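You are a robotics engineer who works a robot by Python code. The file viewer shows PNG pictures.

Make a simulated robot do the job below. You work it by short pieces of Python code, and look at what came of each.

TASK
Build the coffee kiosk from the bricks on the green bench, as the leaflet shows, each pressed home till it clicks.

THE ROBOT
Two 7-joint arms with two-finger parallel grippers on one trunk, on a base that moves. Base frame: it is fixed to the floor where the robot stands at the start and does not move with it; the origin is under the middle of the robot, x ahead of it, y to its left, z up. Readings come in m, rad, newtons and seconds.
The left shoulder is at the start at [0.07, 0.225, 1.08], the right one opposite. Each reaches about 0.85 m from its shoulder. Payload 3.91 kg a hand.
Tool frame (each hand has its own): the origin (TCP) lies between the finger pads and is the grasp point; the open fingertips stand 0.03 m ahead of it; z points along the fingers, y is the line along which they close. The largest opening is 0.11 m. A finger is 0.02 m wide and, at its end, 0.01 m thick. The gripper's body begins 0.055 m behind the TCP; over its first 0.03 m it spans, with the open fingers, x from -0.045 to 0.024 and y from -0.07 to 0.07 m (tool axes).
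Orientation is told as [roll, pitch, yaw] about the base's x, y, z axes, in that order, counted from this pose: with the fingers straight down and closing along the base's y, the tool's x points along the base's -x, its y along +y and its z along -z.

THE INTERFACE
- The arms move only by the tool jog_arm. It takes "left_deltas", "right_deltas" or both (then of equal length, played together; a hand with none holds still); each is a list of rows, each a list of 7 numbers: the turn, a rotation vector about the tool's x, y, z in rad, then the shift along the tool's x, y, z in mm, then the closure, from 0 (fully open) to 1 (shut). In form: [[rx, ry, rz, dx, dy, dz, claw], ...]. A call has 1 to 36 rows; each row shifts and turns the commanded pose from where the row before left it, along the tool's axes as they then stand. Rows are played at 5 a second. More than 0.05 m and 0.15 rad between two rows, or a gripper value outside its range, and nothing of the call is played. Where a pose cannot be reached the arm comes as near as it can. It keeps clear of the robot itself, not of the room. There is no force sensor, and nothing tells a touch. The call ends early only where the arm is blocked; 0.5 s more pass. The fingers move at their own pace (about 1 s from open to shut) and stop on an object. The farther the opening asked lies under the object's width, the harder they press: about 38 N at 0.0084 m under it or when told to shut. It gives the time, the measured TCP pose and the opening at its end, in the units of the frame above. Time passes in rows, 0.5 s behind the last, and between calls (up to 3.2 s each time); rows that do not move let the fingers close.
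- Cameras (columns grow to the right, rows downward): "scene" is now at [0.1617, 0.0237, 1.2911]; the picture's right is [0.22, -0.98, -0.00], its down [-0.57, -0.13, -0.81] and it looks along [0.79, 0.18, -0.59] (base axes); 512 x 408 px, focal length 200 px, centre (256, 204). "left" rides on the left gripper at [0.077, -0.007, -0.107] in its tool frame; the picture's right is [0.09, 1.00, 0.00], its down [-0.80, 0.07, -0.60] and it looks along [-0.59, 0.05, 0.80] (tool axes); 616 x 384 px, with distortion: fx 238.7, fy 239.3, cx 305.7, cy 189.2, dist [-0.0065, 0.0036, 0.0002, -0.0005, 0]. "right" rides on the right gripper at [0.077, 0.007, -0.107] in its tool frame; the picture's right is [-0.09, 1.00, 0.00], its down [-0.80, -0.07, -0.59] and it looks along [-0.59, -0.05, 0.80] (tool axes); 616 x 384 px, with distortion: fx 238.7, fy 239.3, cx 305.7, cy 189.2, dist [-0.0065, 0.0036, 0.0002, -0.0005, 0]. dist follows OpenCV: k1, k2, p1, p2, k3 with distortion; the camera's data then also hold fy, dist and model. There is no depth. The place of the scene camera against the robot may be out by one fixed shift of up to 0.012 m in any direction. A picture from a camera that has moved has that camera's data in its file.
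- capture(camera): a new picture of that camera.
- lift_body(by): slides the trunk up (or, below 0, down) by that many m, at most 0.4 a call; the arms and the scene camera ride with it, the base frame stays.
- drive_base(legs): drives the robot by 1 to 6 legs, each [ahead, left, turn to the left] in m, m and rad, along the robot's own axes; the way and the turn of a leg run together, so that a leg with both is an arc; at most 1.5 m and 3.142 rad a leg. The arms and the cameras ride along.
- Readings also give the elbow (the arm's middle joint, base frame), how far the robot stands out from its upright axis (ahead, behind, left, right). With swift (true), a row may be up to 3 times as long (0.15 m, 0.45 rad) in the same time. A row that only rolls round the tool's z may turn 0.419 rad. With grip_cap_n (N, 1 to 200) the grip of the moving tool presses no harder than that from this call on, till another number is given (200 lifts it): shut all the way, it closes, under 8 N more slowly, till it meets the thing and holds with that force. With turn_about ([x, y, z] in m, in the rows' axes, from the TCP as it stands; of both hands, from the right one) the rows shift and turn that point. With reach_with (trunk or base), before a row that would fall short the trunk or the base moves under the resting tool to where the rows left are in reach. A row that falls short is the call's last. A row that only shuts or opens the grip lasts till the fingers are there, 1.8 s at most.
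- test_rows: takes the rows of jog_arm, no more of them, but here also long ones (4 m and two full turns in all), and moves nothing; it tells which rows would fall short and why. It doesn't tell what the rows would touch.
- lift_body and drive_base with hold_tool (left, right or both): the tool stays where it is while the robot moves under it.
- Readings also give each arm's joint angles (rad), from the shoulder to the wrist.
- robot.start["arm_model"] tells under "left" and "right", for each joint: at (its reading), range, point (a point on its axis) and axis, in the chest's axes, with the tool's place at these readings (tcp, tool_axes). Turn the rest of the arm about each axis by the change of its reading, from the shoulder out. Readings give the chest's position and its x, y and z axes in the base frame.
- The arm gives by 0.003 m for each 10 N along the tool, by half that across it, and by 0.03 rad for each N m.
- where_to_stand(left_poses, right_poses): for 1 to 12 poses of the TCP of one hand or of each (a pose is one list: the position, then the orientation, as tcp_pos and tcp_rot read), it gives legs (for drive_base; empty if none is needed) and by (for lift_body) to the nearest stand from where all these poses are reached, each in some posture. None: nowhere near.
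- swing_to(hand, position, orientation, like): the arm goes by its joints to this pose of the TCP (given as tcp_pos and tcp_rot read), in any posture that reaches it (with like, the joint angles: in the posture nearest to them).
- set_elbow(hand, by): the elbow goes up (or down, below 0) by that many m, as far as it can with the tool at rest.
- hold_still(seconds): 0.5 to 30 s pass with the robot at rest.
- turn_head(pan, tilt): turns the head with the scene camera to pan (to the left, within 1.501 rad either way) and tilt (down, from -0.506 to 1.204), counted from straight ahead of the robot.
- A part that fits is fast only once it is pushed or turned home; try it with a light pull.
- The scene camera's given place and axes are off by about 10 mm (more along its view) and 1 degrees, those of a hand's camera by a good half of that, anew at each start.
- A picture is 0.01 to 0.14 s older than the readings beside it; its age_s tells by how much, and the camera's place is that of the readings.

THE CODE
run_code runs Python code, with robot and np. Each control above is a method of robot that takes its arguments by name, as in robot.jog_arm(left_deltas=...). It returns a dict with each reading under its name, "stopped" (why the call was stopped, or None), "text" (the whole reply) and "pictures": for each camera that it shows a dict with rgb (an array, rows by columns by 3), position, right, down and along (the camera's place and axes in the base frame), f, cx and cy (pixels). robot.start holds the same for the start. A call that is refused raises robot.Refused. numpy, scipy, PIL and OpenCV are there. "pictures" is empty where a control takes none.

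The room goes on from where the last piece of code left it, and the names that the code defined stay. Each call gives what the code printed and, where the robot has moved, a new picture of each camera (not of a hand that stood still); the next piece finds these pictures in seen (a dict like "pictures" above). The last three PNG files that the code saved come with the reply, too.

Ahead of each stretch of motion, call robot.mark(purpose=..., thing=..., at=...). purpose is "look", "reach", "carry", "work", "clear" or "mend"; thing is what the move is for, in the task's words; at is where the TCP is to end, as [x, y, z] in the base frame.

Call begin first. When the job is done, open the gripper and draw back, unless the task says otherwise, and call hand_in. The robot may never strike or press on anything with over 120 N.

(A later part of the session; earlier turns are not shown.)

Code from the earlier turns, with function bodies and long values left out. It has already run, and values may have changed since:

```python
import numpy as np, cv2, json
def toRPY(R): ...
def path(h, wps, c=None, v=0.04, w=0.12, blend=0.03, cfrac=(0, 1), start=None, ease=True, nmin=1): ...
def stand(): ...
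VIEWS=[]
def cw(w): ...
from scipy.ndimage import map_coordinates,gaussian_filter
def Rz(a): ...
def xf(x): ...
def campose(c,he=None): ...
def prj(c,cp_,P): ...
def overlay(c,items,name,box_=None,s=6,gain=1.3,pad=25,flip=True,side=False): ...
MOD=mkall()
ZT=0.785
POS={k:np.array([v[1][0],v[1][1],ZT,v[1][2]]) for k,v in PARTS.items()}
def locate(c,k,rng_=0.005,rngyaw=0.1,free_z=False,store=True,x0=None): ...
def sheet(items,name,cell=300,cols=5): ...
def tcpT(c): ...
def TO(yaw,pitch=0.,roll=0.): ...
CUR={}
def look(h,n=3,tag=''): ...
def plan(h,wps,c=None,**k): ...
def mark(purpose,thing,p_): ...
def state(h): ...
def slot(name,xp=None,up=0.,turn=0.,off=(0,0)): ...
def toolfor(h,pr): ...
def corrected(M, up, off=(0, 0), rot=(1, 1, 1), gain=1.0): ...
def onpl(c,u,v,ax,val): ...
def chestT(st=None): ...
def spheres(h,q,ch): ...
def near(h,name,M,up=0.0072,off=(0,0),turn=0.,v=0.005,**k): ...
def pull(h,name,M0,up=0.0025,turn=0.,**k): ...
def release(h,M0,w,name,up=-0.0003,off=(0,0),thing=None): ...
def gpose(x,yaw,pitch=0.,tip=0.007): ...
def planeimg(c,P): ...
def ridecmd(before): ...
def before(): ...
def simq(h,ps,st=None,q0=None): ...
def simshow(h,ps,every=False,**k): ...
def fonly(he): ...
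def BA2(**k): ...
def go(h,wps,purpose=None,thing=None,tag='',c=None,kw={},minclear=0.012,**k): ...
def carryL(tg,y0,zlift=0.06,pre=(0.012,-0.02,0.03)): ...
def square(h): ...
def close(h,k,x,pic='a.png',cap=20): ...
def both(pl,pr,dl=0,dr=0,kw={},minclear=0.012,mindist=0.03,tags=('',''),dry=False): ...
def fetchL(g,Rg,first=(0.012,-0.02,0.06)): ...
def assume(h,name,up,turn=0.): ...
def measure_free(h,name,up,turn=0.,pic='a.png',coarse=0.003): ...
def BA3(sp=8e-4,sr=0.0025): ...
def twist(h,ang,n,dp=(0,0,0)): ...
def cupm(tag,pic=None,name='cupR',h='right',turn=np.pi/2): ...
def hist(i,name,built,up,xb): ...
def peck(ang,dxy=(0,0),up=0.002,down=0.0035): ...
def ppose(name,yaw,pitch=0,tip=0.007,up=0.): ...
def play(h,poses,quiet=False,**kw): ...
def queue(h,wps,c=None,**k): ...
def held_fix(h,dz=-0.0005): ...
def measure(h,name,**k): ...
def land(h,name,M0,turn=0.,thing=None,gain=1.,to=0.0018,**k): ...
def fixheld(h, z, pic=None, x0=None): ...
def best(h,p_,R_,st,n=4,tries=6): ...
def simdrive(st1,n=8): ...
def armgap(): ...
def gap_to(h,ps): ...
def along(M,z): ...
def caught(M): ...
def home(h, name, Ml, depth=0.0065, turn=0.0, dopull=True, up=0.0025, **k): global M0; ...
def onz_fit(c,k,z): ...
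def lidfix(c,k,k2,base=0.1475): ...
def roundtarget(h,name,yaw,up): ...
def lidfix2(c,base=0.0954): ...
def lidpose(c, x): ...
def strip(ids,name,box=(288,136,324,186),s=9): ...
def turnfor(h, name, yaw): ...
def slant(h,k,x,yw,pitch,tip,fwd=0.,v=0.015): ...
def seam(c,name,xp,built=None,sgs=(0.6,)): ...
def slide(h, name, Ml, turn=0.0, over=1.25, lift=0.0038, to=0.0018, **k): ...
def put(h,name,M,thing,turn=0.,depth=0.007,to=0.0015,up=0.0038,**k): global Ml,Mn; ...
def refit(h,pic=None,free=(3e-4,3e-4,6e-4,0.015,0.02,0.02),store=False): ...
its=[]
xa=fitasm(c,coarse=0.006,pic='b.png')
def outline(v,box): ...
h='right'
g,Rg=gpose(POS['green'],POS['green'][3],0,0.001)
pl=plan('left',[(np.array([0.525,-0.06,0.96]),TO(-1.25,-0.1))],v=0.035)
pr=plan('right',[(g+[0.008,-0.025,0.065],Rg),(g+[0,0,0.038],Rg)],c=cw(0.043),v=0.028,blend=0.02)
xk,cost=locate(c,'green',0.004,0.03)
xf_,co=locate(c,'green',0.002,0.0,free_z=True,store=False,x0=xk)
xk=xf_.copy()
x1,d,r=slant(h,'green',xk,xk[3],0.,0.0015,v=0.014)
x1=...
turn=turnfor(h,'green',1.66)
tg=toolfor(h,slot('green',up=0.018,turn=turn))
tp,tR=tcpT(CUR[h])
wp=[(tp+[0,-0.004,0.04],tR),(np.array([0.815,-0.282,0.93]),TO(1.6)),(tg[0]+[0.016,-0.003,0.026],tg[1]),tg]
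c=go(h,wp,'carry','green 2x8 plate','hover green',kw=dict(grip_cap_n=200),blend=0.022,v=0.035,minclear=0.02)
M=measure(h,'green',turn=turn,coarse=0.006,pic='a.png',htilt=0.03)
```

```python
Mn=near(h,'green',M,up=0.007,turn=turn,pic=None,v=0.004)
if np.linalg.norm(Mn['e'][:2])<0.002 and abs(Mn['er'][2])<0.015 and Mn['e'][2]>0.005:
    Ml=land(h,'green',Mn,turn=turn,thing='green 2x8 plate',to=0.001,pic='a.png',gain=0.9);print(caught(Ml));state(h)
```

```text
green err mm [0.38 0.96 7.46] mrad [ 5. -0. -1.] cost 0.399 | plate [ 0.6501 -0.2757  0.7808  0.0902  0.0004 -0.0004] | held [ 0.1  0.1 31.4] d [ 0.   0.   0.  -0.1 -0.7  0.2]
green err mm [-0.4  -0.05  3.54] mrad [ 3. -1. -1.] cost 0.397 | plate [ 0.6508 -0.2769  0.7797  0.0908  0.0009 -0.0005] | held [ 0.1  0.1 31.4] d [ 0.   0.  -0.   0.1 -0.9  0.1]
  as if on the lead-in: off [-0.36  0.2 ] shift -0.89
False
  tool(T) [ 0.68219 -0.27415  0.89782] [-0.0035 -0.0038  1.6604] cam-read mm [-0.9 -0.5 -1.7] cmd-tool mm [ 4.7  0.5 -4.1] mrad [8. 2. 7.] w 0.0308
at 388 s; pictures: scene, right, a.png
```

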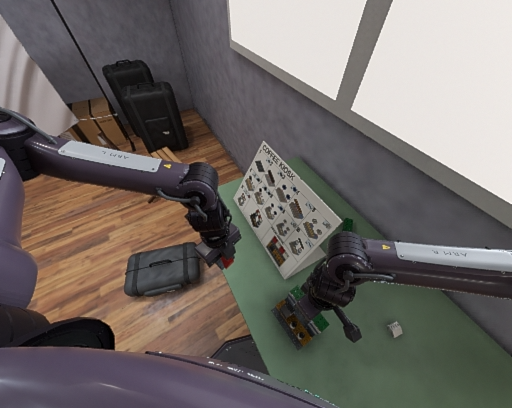

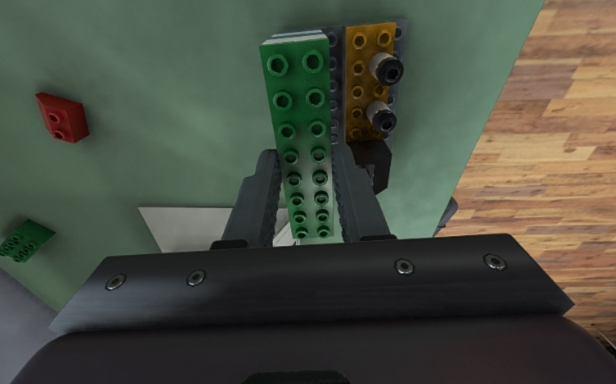

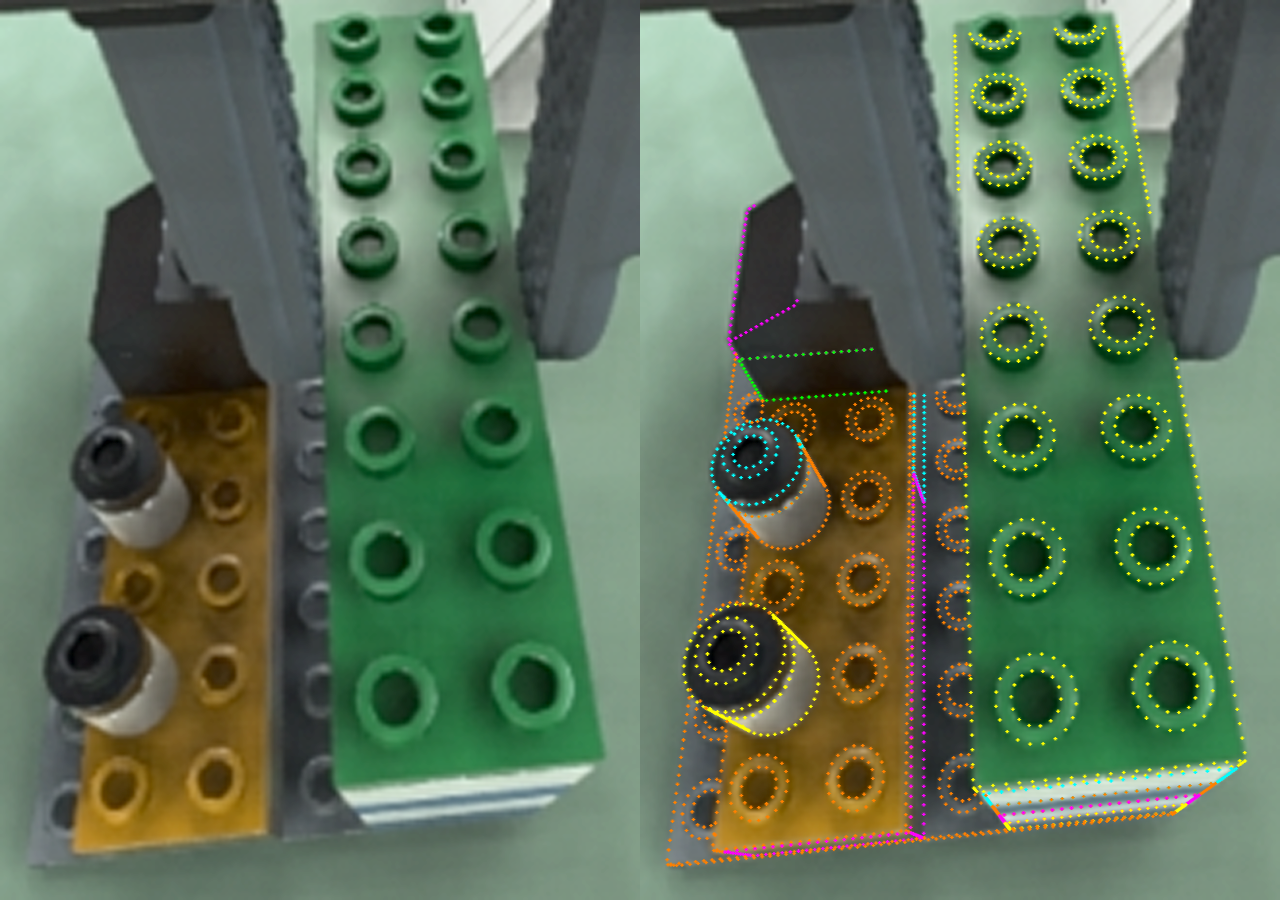

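```python
M0=dict(Ml);M0['e']=np.array([0,0,0.0003]);M0['er']=np.zeros(3)
r=play(h,path(h,[corrected(M0,-0.0075)],v=0.003,ease=False),quiet=True);look(h,tag='press green');M=measure(h,'green',turn=turn,coarse=0.002,pic='a.png',htilt=0.03);state(h)
```

```text
green err mm [-0.31 -0.04  0.15] mrad [ 1.  1. -0.] cost 0.392 | plate [ 0.6491 -0.2762  0.7796  0.0913 -0.0003  0.0001] | held [ 0.2  0.1 31.2] d [ 0.1  0.  -0.1  0.4 -0.7  1.2]
  tool(T) [ 0.68068 -0.2732   0.89422] [-0.002  -0.0014  1.6621] cam-read mm [-2.1  0.9 -0.3] cmd-tool mm [ 6.3 -0.4 -8.3] mrad [10.  1.  5.] w 0.0308
at 389 s; pictures: scene, right, a.png
```

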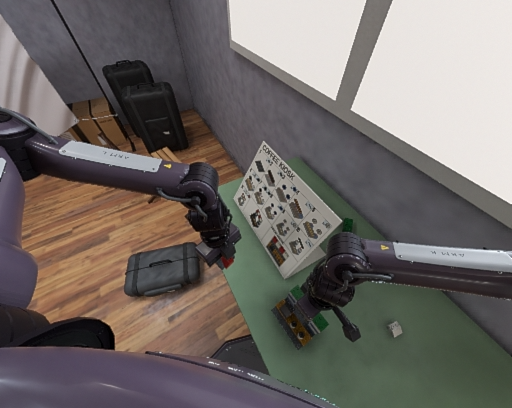

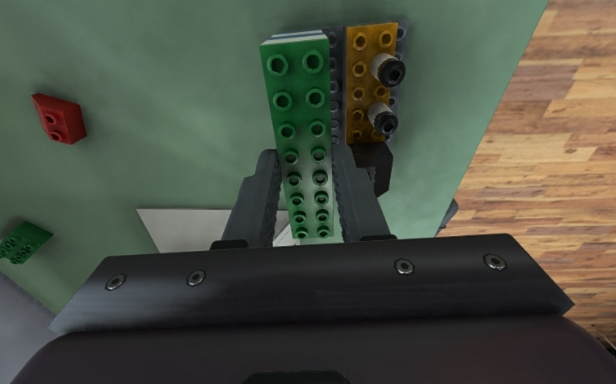

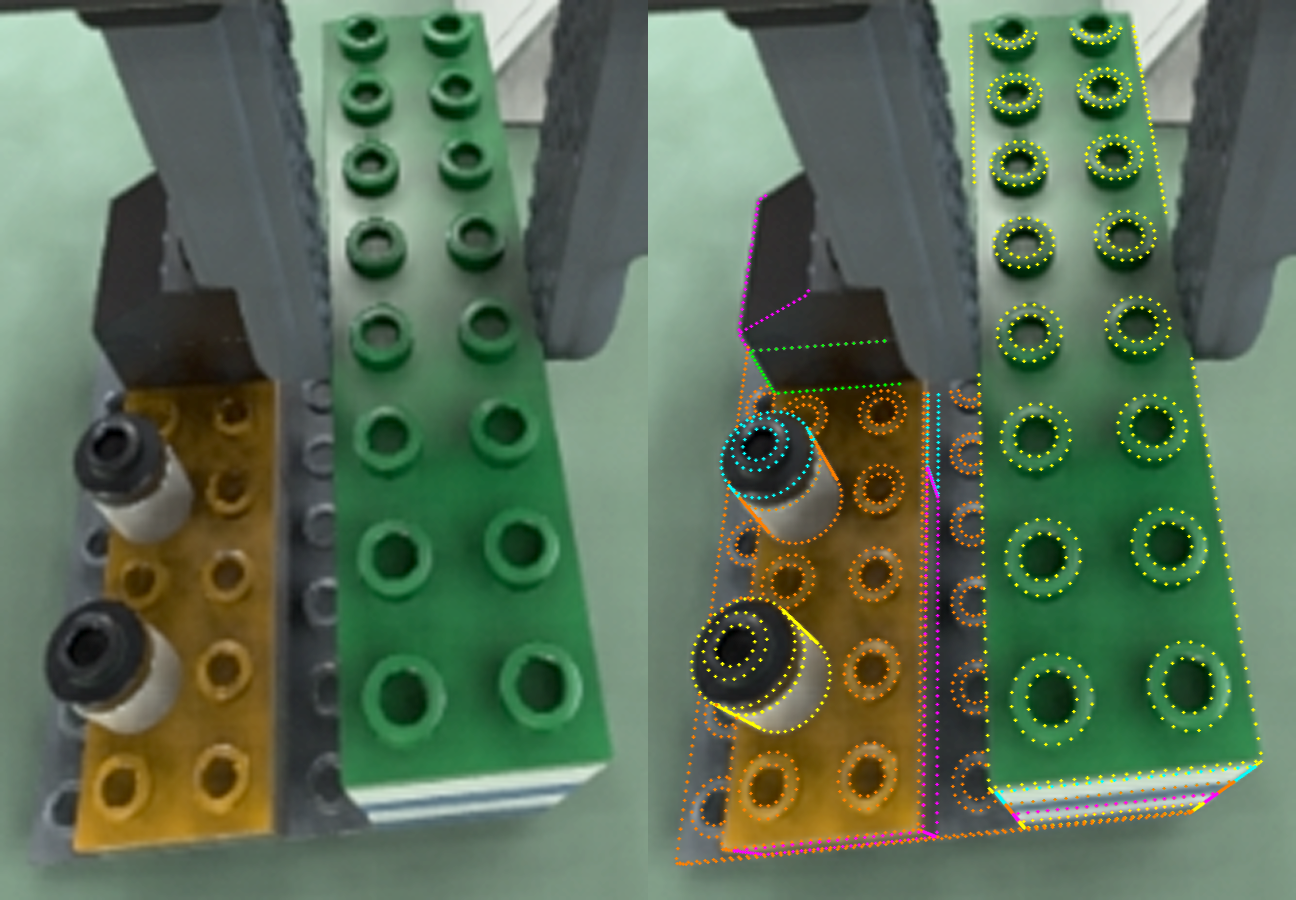

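```python
M=pull(h,'green',M0,up=0.003,turn=turn,pic='b.png',ptilt=0.01)
assert M['e'][2]<0.001
release(h,M0,0.041,'green',thing='green 2x8 plate')
xk=POS['ws2'];yw=xk[3]+np.pi;tp,tR=tcpT(CUR[h]);st=stand()
for PT in (-0.55,-0.62,-0.7):
    Rg=TO(yw,PT);tipc=xk[:3]+Rz(yw)@[-0.003,0,0.002+0.01*abs(np.sin(PT))];g=tipc-Rg[:,2]*0.03
    wp=[(tp+[0,0,0.03],tR),(tp+[0.05,-0.025,0.04],TO(1.55,-0.05)),(np.array([0.88,-0.335,0.91]),TO(1.15,-0.3)),(np.array([0.99,-0.325,0.87]),TO(yw,PT)),(g-Rg[:,2]*0.04,Rg)]
    o=simshow(h,plan(h,wp+[(g,Rg)],blend=0.025,v=0.038))
    P,r_,lab=spheres(h,o[-1][0],chestT());i=np.argmin(P[:,2]-r_);print('  lowest',lab[i],(P[i]).round(3),round(P[i,2]-r_[i]-ZT,3),'place',best(h,*ppose('s3',POS['base'][3]+np.pi,PT),st))
```

```text
green err mm [-0.27 -0.09  0.29] mrad [-0.  2. -1.] cost 0.391 | plate [ 0.6488 -0.2766  0.7815  0.09   -0.0024  0.0013] | held [ 0.2  0.1 31.2] d [-0.   0.  -0.   0.3 -0.5 -1.3]
  hand rose mm 2.0 2.0
released green w 0.0405 t 391.4
sim rows 15 max err 0.0 leaflet (np.float64(0.071), 'body') row 0 wall (np.float64(0.002), 'body') row 14 end q [ 1.18  0.81 -2.01  1.11 -0.26 -0.08  1.82]
  lowest cam [ 1.001 -0.363  0.865] 0.052 place (0.085, 'body', [1.39, 0.86, -2.02, 1.93, -0.99, 0.24, 0.12])
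sim rows 15 max err 0.0 leaflet (np.float64(0.071), 'body') row 0 wall (np.float64(0.006), 'body') row 14 end q [ 1.15  0.84 -2.02  1.14 -0.15 -0.12  1.8 ]
  lowest cam [ 0.998 -0.367  0.855] 0.042 place (0.081, 'body', [1.37, 0.86, -2.01, 1.88, -0.99, 0.33, 0.08])
sim rows 16 max err 0.0 leaflet (np.float64(0.071), 'body') row 0 wall (np.float64(0.011), 'body') row 15 end q [ 1.12  0.86 -2.03  1.16 -0.03 -0.15  1.78]
  lowest cam [ 0.995 -0.37   0.843] 0.03 place (0.078, 'body', [1.35, 0.85, -2.0, 1.82, -1.0, 0.42, 0.03])
at 391 s; pictures: scene, right, b.png
```

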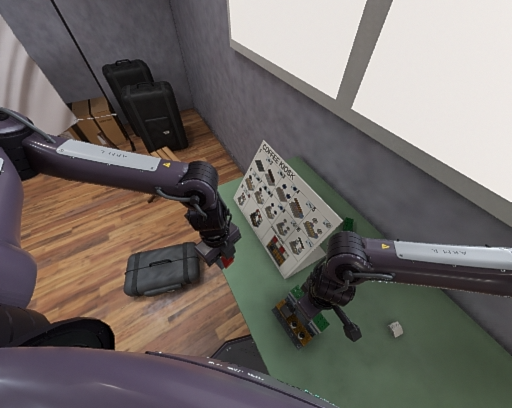

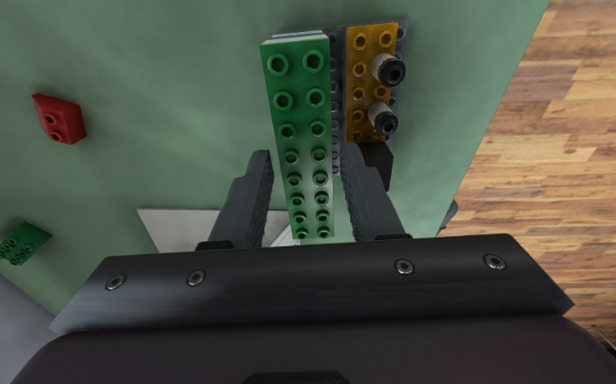

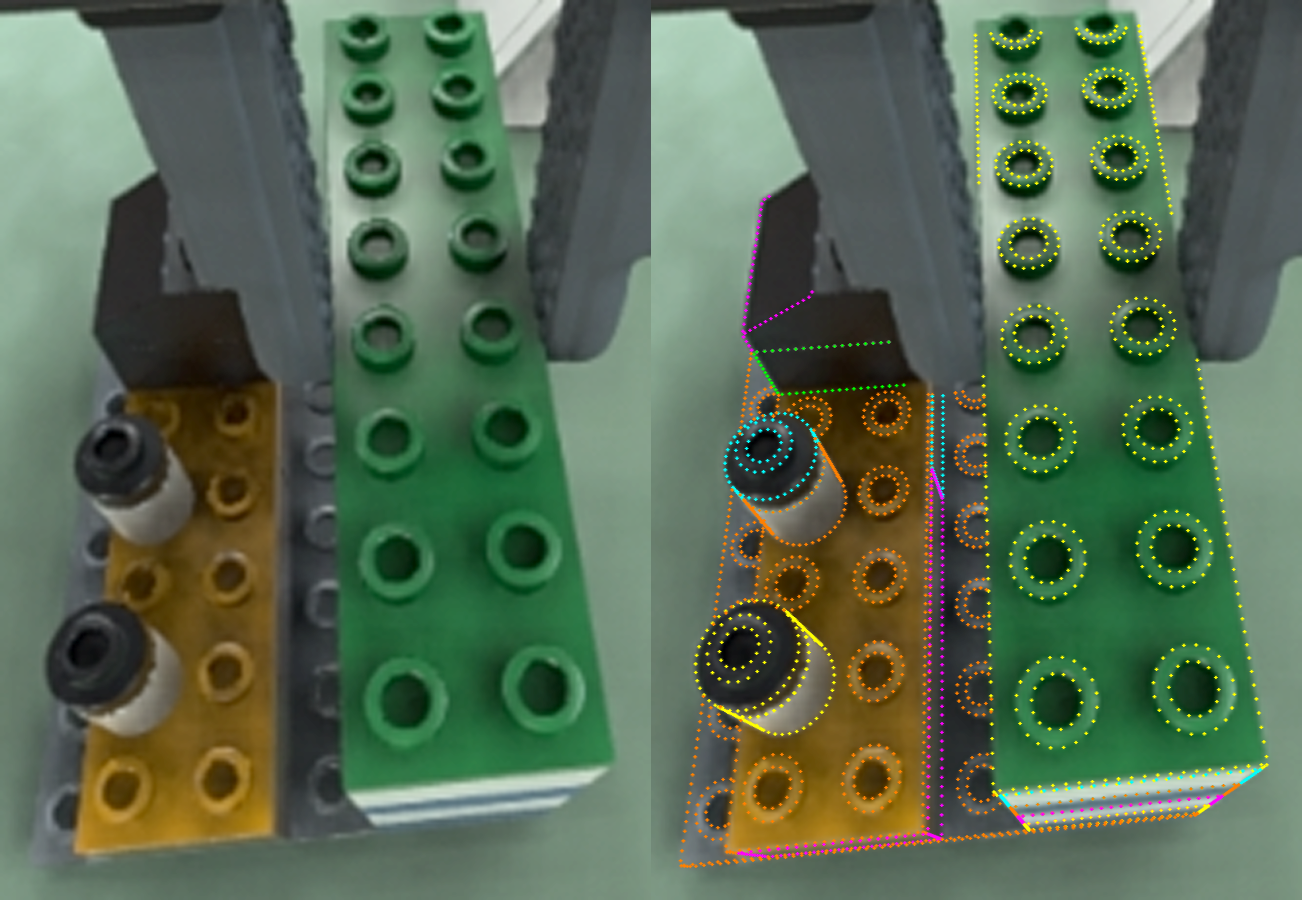

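```python
def vid(t): return [a for a in VIEWS if a['tag']==t][0]
def sweep(a,b,Yr,Zr):
    out=[];Yg,Zg=np.meshgrid(np.arange(*Yr,0.001),np.arange(*Zr,0.001))
    for N_ in np.arange(1.136,1.172,0.002):
        P=np.stack([np.full_like(Yg,N_),Yg,Zg],-1);I=[]
        ok=np.ones(Yg.shape,bool)
        for v in (a,b):
            im,o=planeimg(v,P);uv=prj(v,campose(v),P.reshape(-1,3)).reshape(*Yg.shape,2);o&=uv[...,1]<(222 if v['h']=='left' else 232);I.append(np.log(im+5));ok&=o
        m=ok.astype(np.float32);F=[]
        for im in I:
            f1=gaussian_filter(im*m,1.5)/(gaussian_filter(m,1.5)+1e-6);f2=gaussian_filter(im*m,7)/(gaussian_filter(m,7)+1e-6);F.append((f1-f2)[cv2.erode(ok.astype(np.uint8),np.ones((7,7),np.uint8))>0])
        out.append((round(N_,3),round(float(np.corrcoef(*F)[0,1]),2) if len(F[0])>200 else None,len(F[0])))
    return out
for ta,tb,Yr in (('pre lid2','pre lid1',(-0.62,-0.2)),('pre lid1','closed lid1',(-0.55,-0.1)),('pre blue2','closed blue2',(-0.05,0.35)),('pre rs2','pre blue2',(-0.05,0.35))):
    o=sweep(vid(ta),vid(tb),Yr,(0.785,0.86));print(ta,tb,o[0][2],[(float(a),b) for a,b,_ in o])
for t,pts in (('down blue4',((366,38),(385,2))),('pre rs2',((573,104),(614,64)))):
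    print([onpl(vid(t),u,v,2,0.).round(3) for u,v in pts])
```

```text
pre lid2 pre lid1 4317 [(1.136, 0.83), (1.138, 0.88), (1.14, 0.9), (1.142, 0.92), (1.144, 0.93), (1.146, 0.93), (1.148, 0.93), (1.15, 0.92), (1.152, 0.9), (1.154, 0.88), (1.156, 0.87), (1.158, 0.83), (1.16, 0.83), (1.162, 0.85), (1.164, 0.8), (1.166, 0.72), (1.168, 0.84), (1.17, 0.88), (1.172, 0.93)]
pre lid1 closed lid1 3882 [(1.136, 0.95), (1.138, 0.96), (1.14, 0.97), (1.142, 0.97), (1.144, 0.97), (1.146, 0.97), (1.148, 0.95), (1.15, 0.94), (1.152, 0.93), (1.154, 0.91), (1.156, 0.89), (1.158, 0.89), (1.16, 0.89), (1.162, 0.91), (1.164, 0.92), (1.166, None), (1.168, None), (1.17, None), (1.172, None)]
pre blue2 closed blue2 4988 [(1.136, 0.61), (1.138, 0.55), (1.14, 0.5), (1.142, 0.52), (1.144, 0.65), (1.146, 0.85), (1.148, 0.93), (1.15, 0.92), (1.152, 0.91), (1.154, 0.91), (1.156, 0.92), (1.158, 0.91), (1.16, 0.9), (1.162, 0.9), (1.164, 0.9), (1.166, 0.89), (1.168, 0.89), (1.17, 0.89), (1.172, 0.88)]
pre rs2 pre blue2 3351 [(1.136, 0.76), (1.138, 0.81), (1.14, 0.86), (1.142, 0.89), (1.144, 0.9), (1.146, 0.92), (1.148, 0.92), (1.15, 0.91), (1.152, 0.91), (1.154, 0.92), (1.156, 0.92), (1.158, 0.9), (1.16, 0.86), (1.162, 0.82), (1.164, 0.81), (1.166, 0.8), (1.168, 0.78), (1.17, 0.79), (1.172, 0.76)]
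[array([1.172, 0.408, 0.   ]), array([1.167, 0.511, 0.   ])]
[array([1.173, 1.314, 0.   ]), array([1.024, 1.307, 0.   ])]
at 391 s; pictures: none, as the robot has not moved
```

```python
PT=-0.65;Rg=TO(yw,PT);tipc=xk[:3]+[0,0,0.0058+0.01*abs(np.sin(PT))];g=tipc-Rg[:,2]*0.03
wp=[(tp+[0,0,0.03],tR),(tp+[0.05,-0.025,0.04],TO(1.55,-0.05)),(np.array([0.88,-0.335,0.91]),TO(1.15,-0.3)),(np.array([1.0,-0.32,0.872]),TO(yw,PT)),(g-Rg[:,2]*0.038,Rg)]
c=go(h,wp,'reach','white slope brick','pre ws2',c=cw(0.046),cfrac=(0.3,1),blend=0.025,v=0.038,minclear=0.015)
xk,cost=locate(c,'ws2',0.006,0.06);xf_,co=locate(c,'ws2',0.002,0.0,free_z=True,store=False,x0=xk);print(xk,cost,xf_,co,POS['ws2'])
sheet([(c,'ws2',xf_)],'a.png',cols=1,cell=400)
g_=c['rgb'].astype(float);gr=g_[...,1]-g_[...,0]
for u in (420,480,540,600):
    col=gaussian_filter(gr[20:225,u-2:u+3].mean(1),0.8);vv_=20+np.argmin(np.gradient(col));print(u,vv_,onpl(c,u,vv_,2,xf_[2]).round(4))
```

```text
sim rows 14 max err 0.0 leaflet (np.float64(0.071), 'body') row 0 wall (np.float64(0.021), 'body') row 13 end q [ 1.22  0.98 -2.02  1.35 -0.15 -0.19  1.77]
pre ws2 rows 14 t 395.2 q [ 1.18  1.01 -1.97  1.4  -0.18 -0.23  1.74] clear 0.186 body 0.028 body
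  tool(T) [ 1.06471 -0.28052  0.84846] [ 0.0003 -0.6507  0.8826] cam-read mm [-0.2  1.6  1.5] cmd-tool mm [ 4.7  2.8 -3.6] mrad [11. -1.  6.] w 0.0456
[ 1.09268 -0.24193  0.77924 -2.26141] 0.391 [ 1.09061 -0.24412  0.7813  -2.25594] 0.273 [ 1.0915  -0.24582  0.77924 -2.25796]
420 202 [1.14   0.1559 0.7813]
480 208 [1.0658 0.3835 0.7813]
540 199 [0.9519 0.3817 0.7813]
600 190 [0.8636 0.3791 0.7813]
at 395 s; pictures: scene, right, a.png
```

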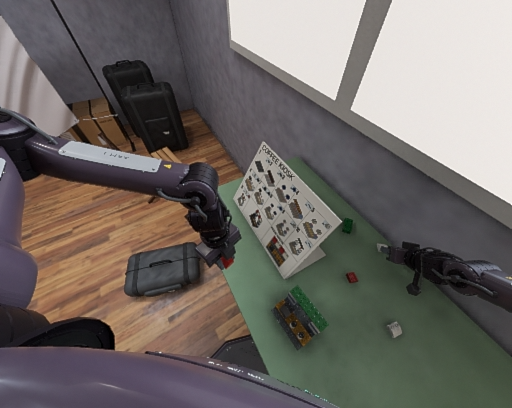

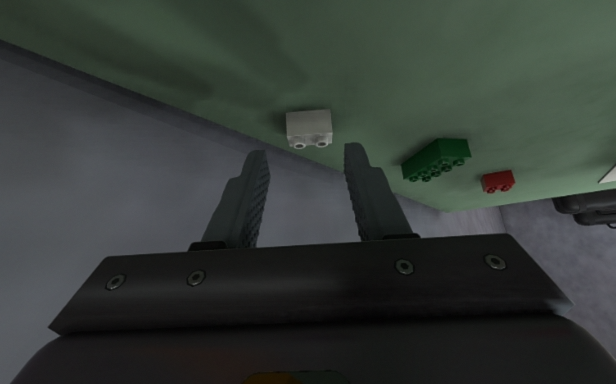

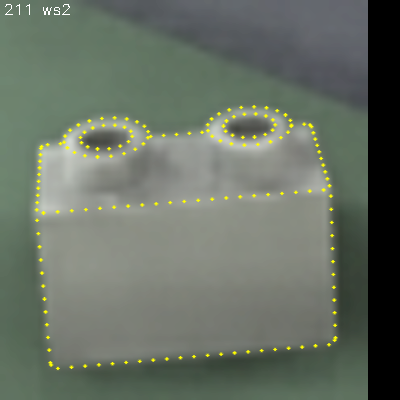

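```python
xk=xf_.copy()
x1,d,r=slant(h,'ws2',xk,xk[3]+np.pi,PT,0.0056,fwd=0.,v=0.012)
if not r['stopped'] and abs(d[1])<0.003 and -0.0132<d[2]<-0.0106 and abs(d[0])<0.003: x1=close(h,'ws2',x1,pic='a.png')
```

```text
sim rows 5 max err 0.0001 leaflet (np.float64(0.193), 'body') row 0 wall (np.float64(0.006), 'body') row 4 end q [ 1.11  0.84 -1.96  1.13 -0.13 -0.13  1.76]
  tool(T) [ 1.07961 -0.25848  0.81592] [ 0.0016 -0.6512  0.8814] cam-read mm [ 0.3  0.7 -0.6] cmd-tool mm [ 4.2  3.1 -2.7] mrad [ 9. -1.  9.] w 0.0456
ws2 part from fingertips fwd,left,up mm [ -0.9  -0.5 -11.3] 0.306 (np.float64(0.202), 'wrist', np.float64(0.013), 'body')
ws2 closed: w 0.0308 t 398.0 in tool mm [ 7.   0.3 38.4] rot [1.   0.01 2.97] cost 0.294
at 398 s; pictures: scene, right, a.png
```

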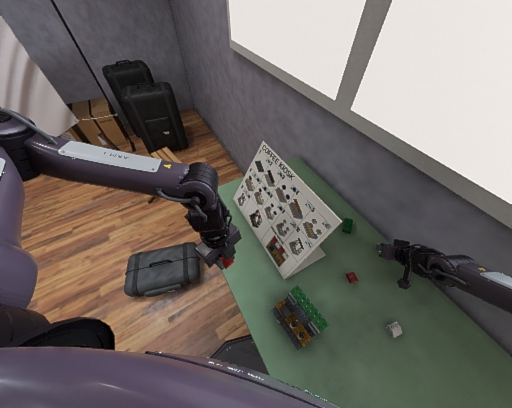

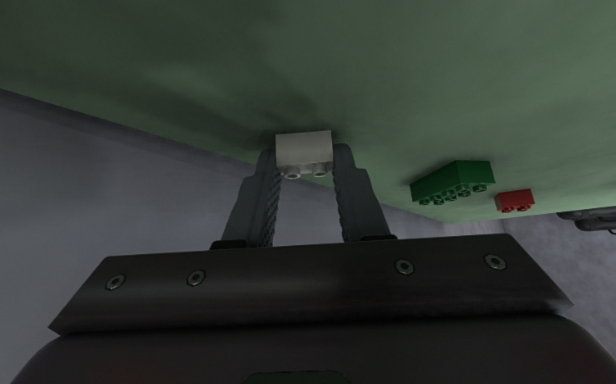

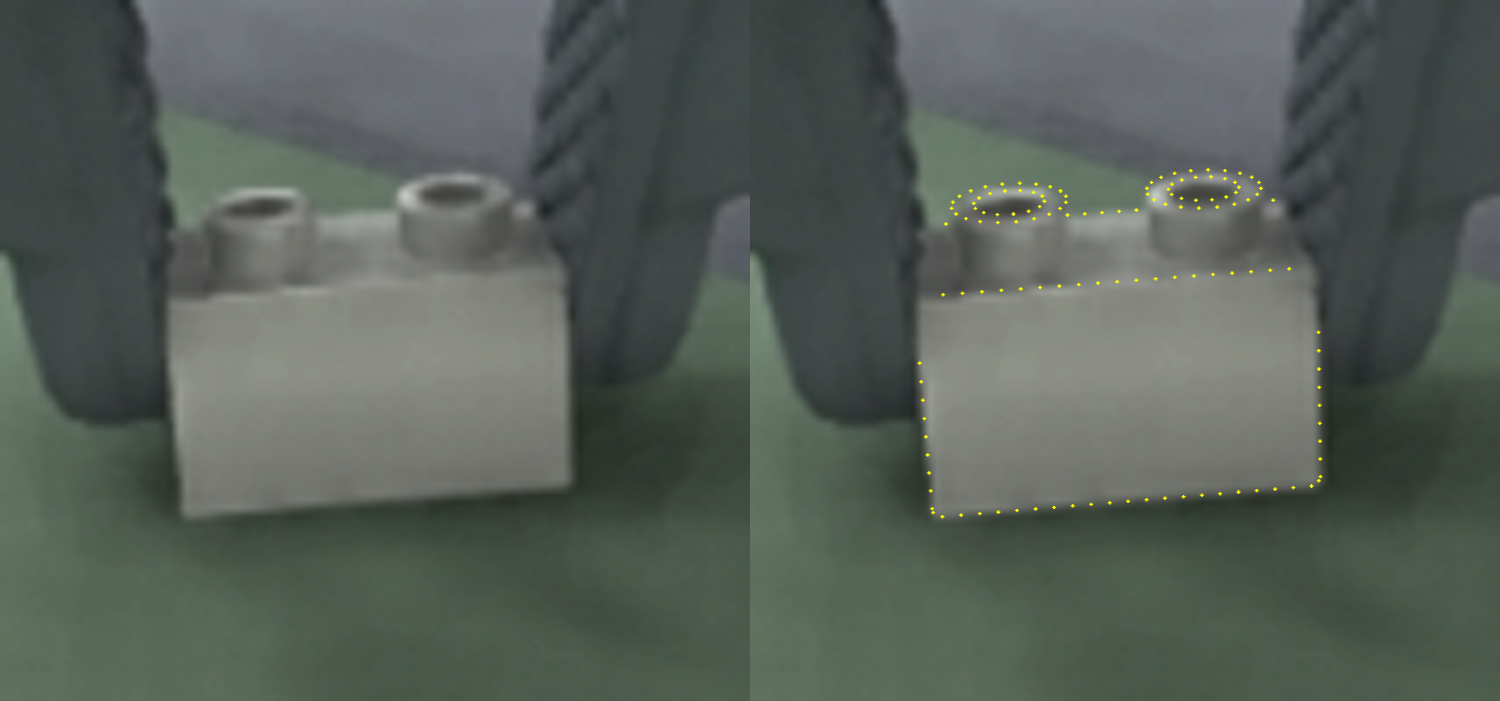

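```python
tg=toolfor(h,slot('s3',up=0.02));print(tg[0],toRPY(tg[1]));tp,tR=tcpT(CUR[h])
wp=[(tp-tR[:,2]*0.04+[0,0,0.005],tR),(np.array([0.98,-0.34,0.905]),TO(1.25,-0.55)),(np.array([0.80,-0.36,0.95]),TO(2.6,-0.55)),(tg[0]+[0.016,-0.003,0.02],tg[1]),tg]
assert gap_to(h,plan(h,wp,blend=0.025,v=0.038,w=0.135))>0.03
c=go(h,wp,'carry','white slope brick','hover s3',kw=dict(grip_cap_n=200),blend=0.025,v=0.038,w=0.135,minclear=0.012)
M=measure(h,'s3',coarse=0.006,pic='a.png',htilt=0.03)
```

```text
[ 0.70289 -0.31923  0.92403] [ 0.      -0.64992 -3.05028]
arm to arm 0.19
sim rows 22 max err 0.0002 leaflet (np.float64(0.078), 'body') row 21 wall (np.float64(0.012), 'body') row 0 end q [ 1.51  0.82 -2.15  1.89 -0.9   0.42  0.11]
hover s3 rows 22 t 402.9 q [ 1.5   0.84 -2.11  1.92 -0.93  0.4   0.14] clear 0.081 body 0.185 upper
  tool(T) [ 0.70075 -0.31552  0.92432] [-0.0005 -0.6558 -3.0553] cam-read mm [-1.9 -1.5  0.5] cmd-tool mm [ 6.2  0.  -3. ] mrad [14. -4.  9.] w 0.0304
s3 err mm [-3.04  4.82 18.63] mrad [ 0. 11. -7.] cost 0.351 | plate [ 0.6508 -0.2769  0.7806  0.0935  0.0001 -0.0053] | held [ 7.5  0.1 38.8] d [ 0.5 -0.1  0.4  0.3 -0.3  0.5]
at 403 s; pictures: scene, right, a.png
```

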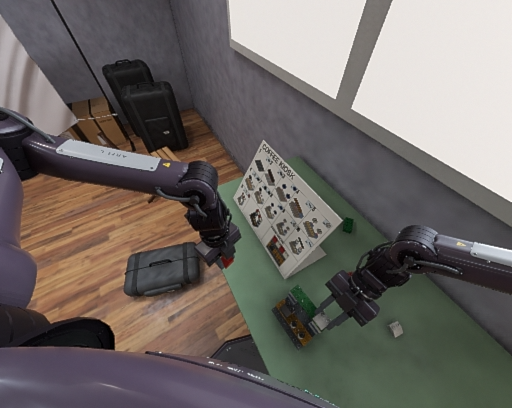

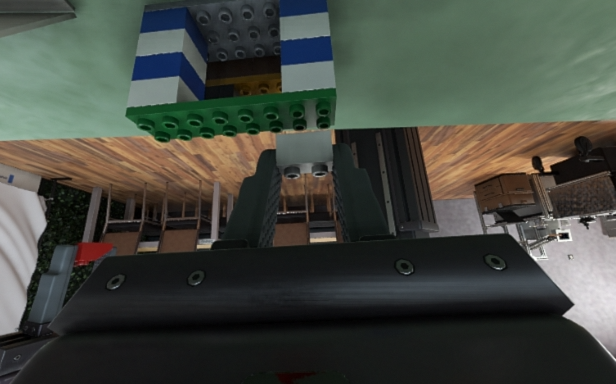

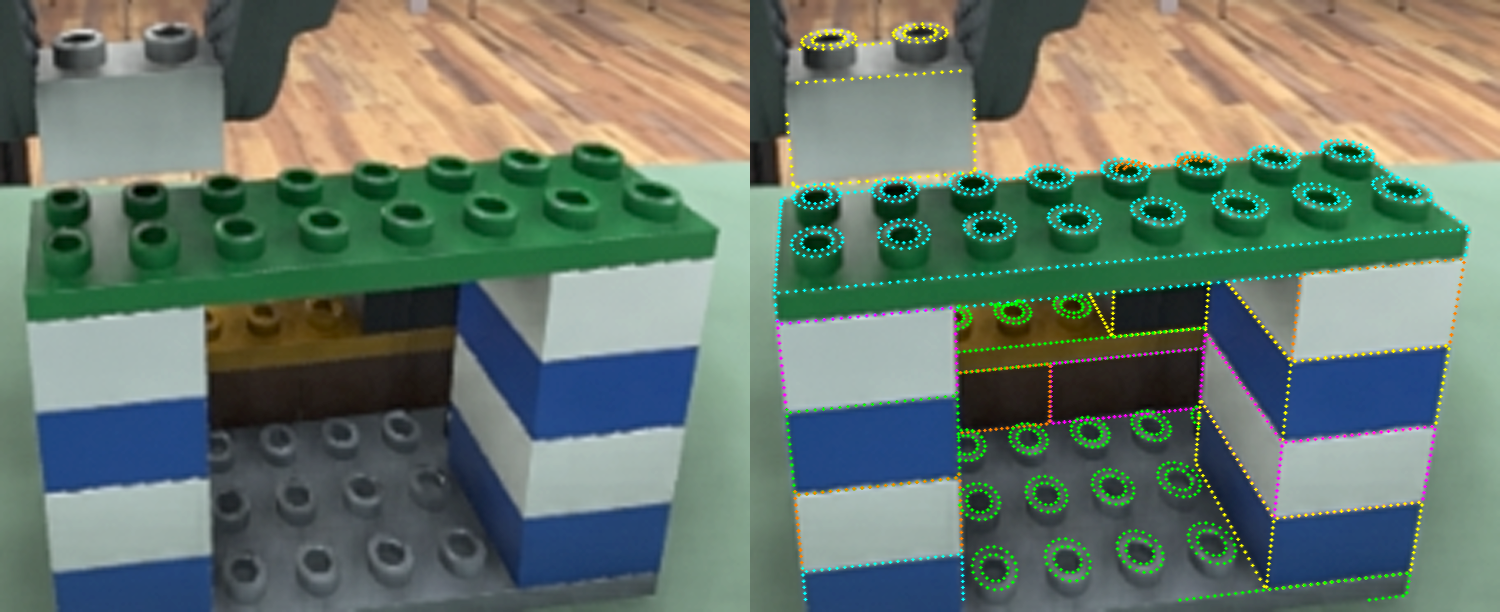

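```python
Mn=near(h,'s3',M,up=0.007,pic='a.png',htilt=0.03,v=0.004);refit(h,'b.png');state(h)
```

```text
s3 err mm [-2.35 -0.48  6.81] mrad [3. 3. 5.] cost 0.332 | plate [ 0.65   -0.277   0.78    0.0921 -0.0007 -0.0063] | held [ 6.8  0.  39.3] d [-0.7 -0.1  0.6 -3.8  0.6 -1.8]
held moved mm [-0.4  -0.53  0.09] mrad z,x,y [ 16.  31. -21.] 0.408
  tool(T) [ 0.70156 -0.32072  0.91214] [ 0.001  -0.6451 -3.0476] cam-read mm [-2.2 -2.6  1. ] cmd-tool mm [ 8.2  0.8 -2.6] mrad [14.  2.  8.] w 0.0304
at 404 s; pictures: scene, right, a.png, b.png
```

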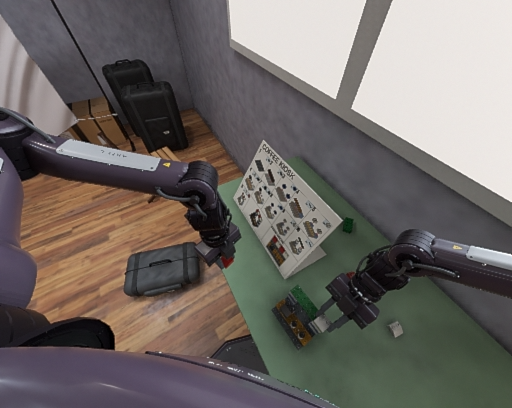

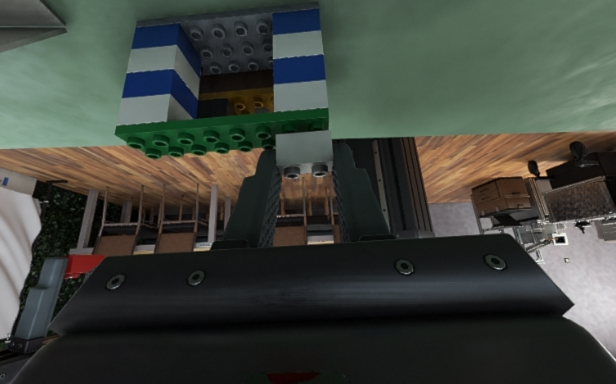

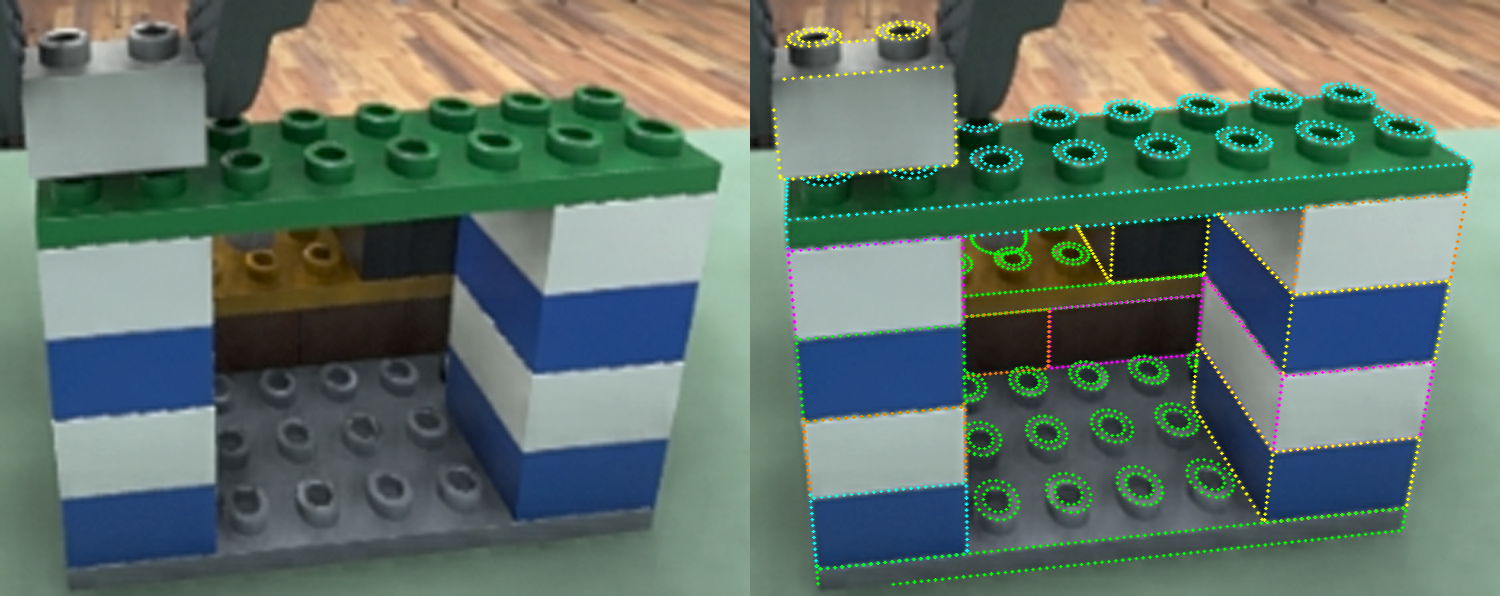

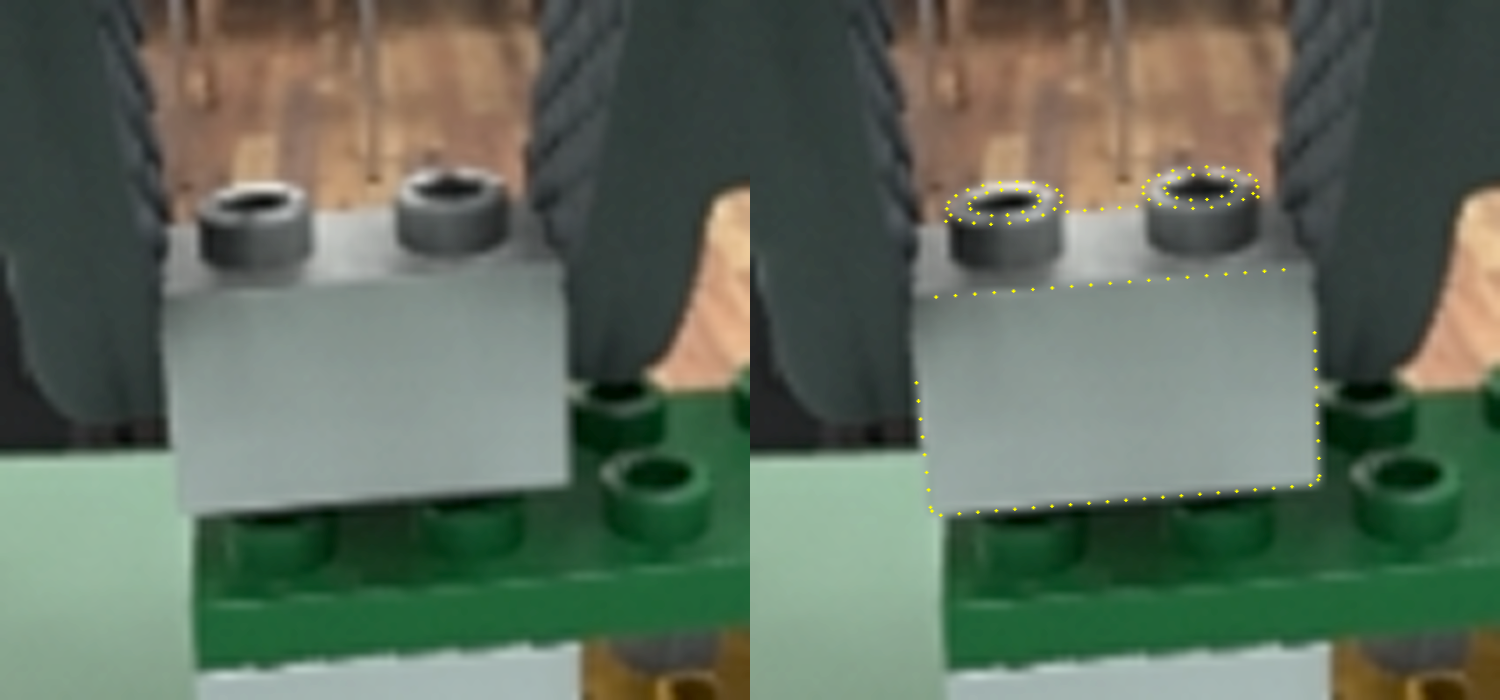

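```python
import inspect
Ml=land('right','s3',Mn,thing='white slope brick',to=0.0015,gain=0.9,pic='a.png')
print(caught(Ml))
```

```text
s3 err mm [-0.91  0.02  2.74] mrad [3. 4. 4.] cost 0.314 | plate [ 0.6502 -0.2775  0.7791  0.0927 -0.0012 -0.005 ] | held [ 6.6 -0.  39.7] d [-0.2 -0.   0.4  0.2  0.5  0.1]
  as if on the lead-in: off [-0.13  0.01] shift 0.16
True
at 405 s; pictures: scene, right, a.png
```

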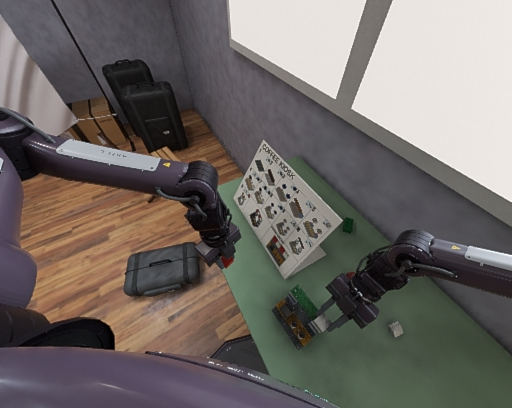

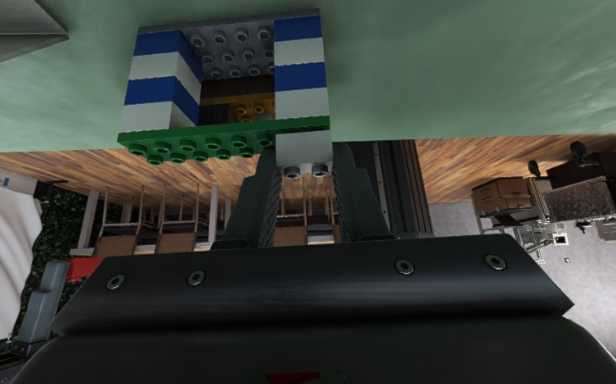

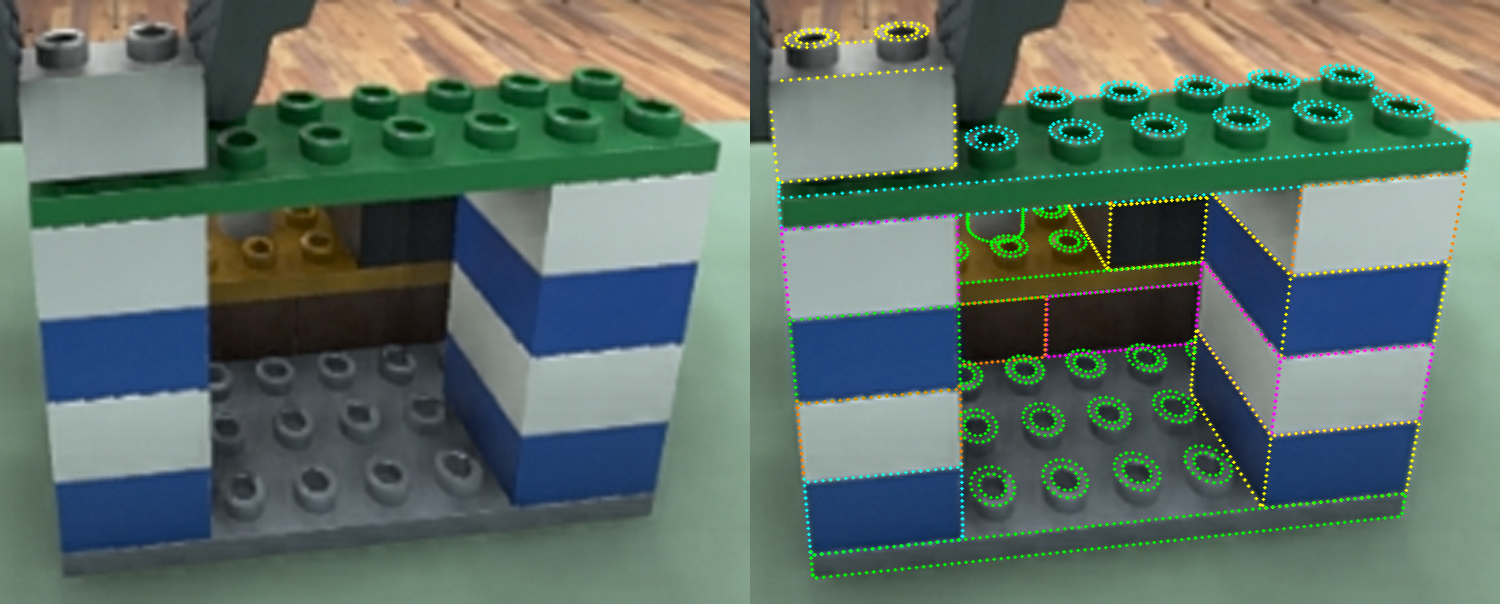

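```python
try:
    M=home('right','s3',Ml,depth=0.007,up=0.0035)
except RuntimeError as e: print('ERR',e)
```

```text
s3 err mm [-0.27 -0.08 -0.46] mrad [-1.  9. -1.] cost 0.32 | plate [ 0.6514 -0.2771  0.7812  0.0932  0.0006 -0.0047] | held [ 7.2  0.1 39.2] d [ 0.5  0.1 -0.5  6.   0.2 -0.4]
  dropped mm 3.2 off [ 0.72 -0.1 ]
ERR not home
at 406 s; pictures: scene, right, a.png
```

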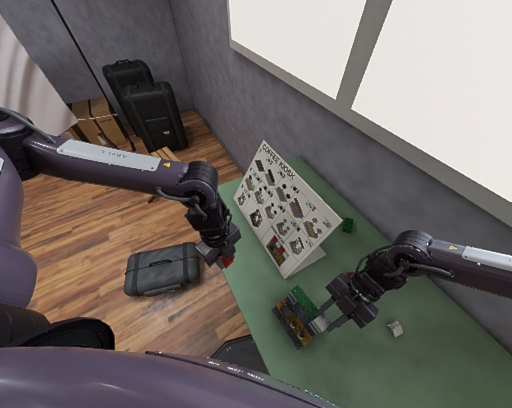

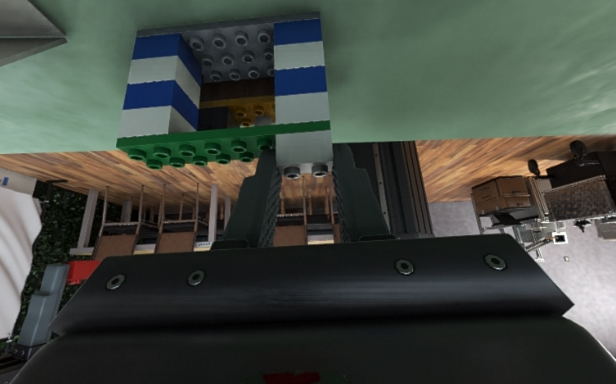

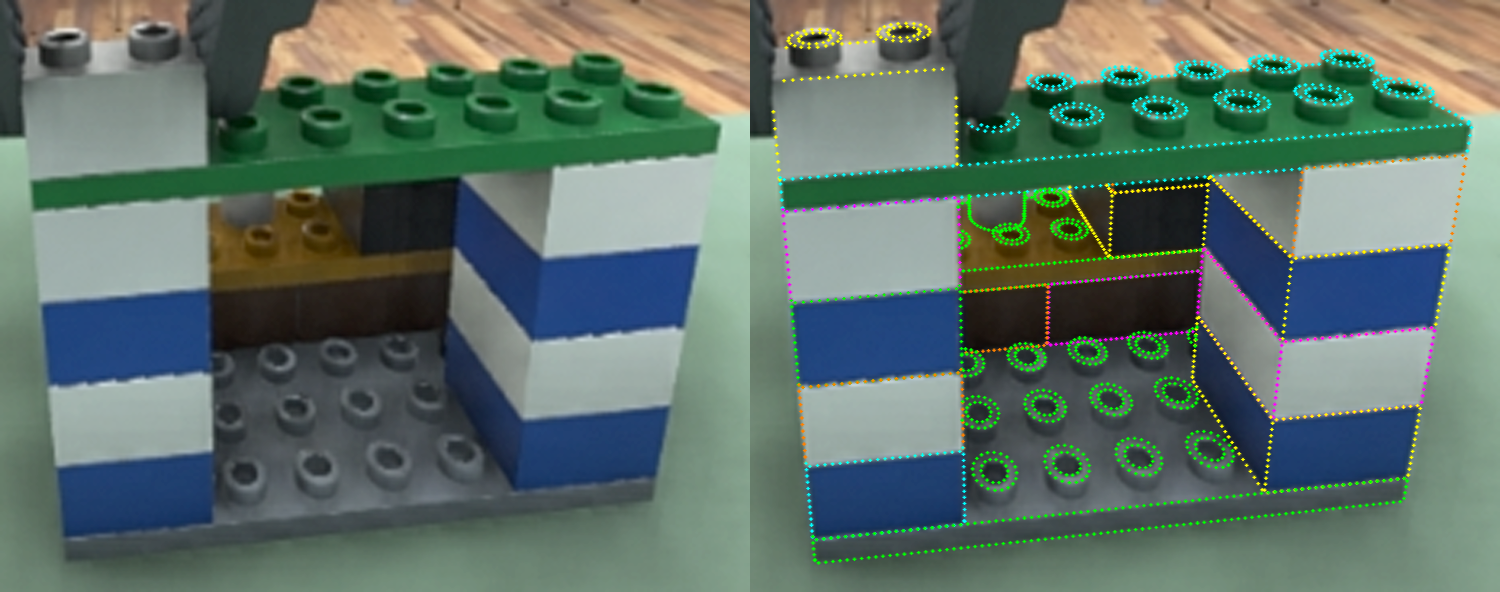

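```python
r=play('right',path('right',[corrected(M0,-0.009)],v=0.003,ease=False),quiet=True);look('right',tag='press s3 b');M=measure('right','s3',coarse=0.002,pic='a.png')
M=pull('right','s3',M0,up=0.0035,pic='b.png',ptilt=0.01)
```

```text
s3 err mm [-0.83 -0.04 -0.59] mrad [-0. 11. -1.] cost 0.33 | plate [ 0.6504 -0.2769  0.7798  0.0927 -0.0005 -0.0058] | held [ 6.8  0.  39.6] d [-0.4 -0.   0.4 -0.7  0.6 -2. ]
s3 err mm [-0.06 -0.08 -0.45] mrad [3. 8. 1.] cost 0.314 | plate [ 0.6518 -0.2761  0.7822  0.093  -0.0025 -0.0132] | held [ 7.3  0.1 39.1] d [ 0.5  0.  -0.5 -3.3  0.3  0.7]
  hand rose mm 3.3 2.9
at 408 s; pictures: scene, a.png, b.png
```

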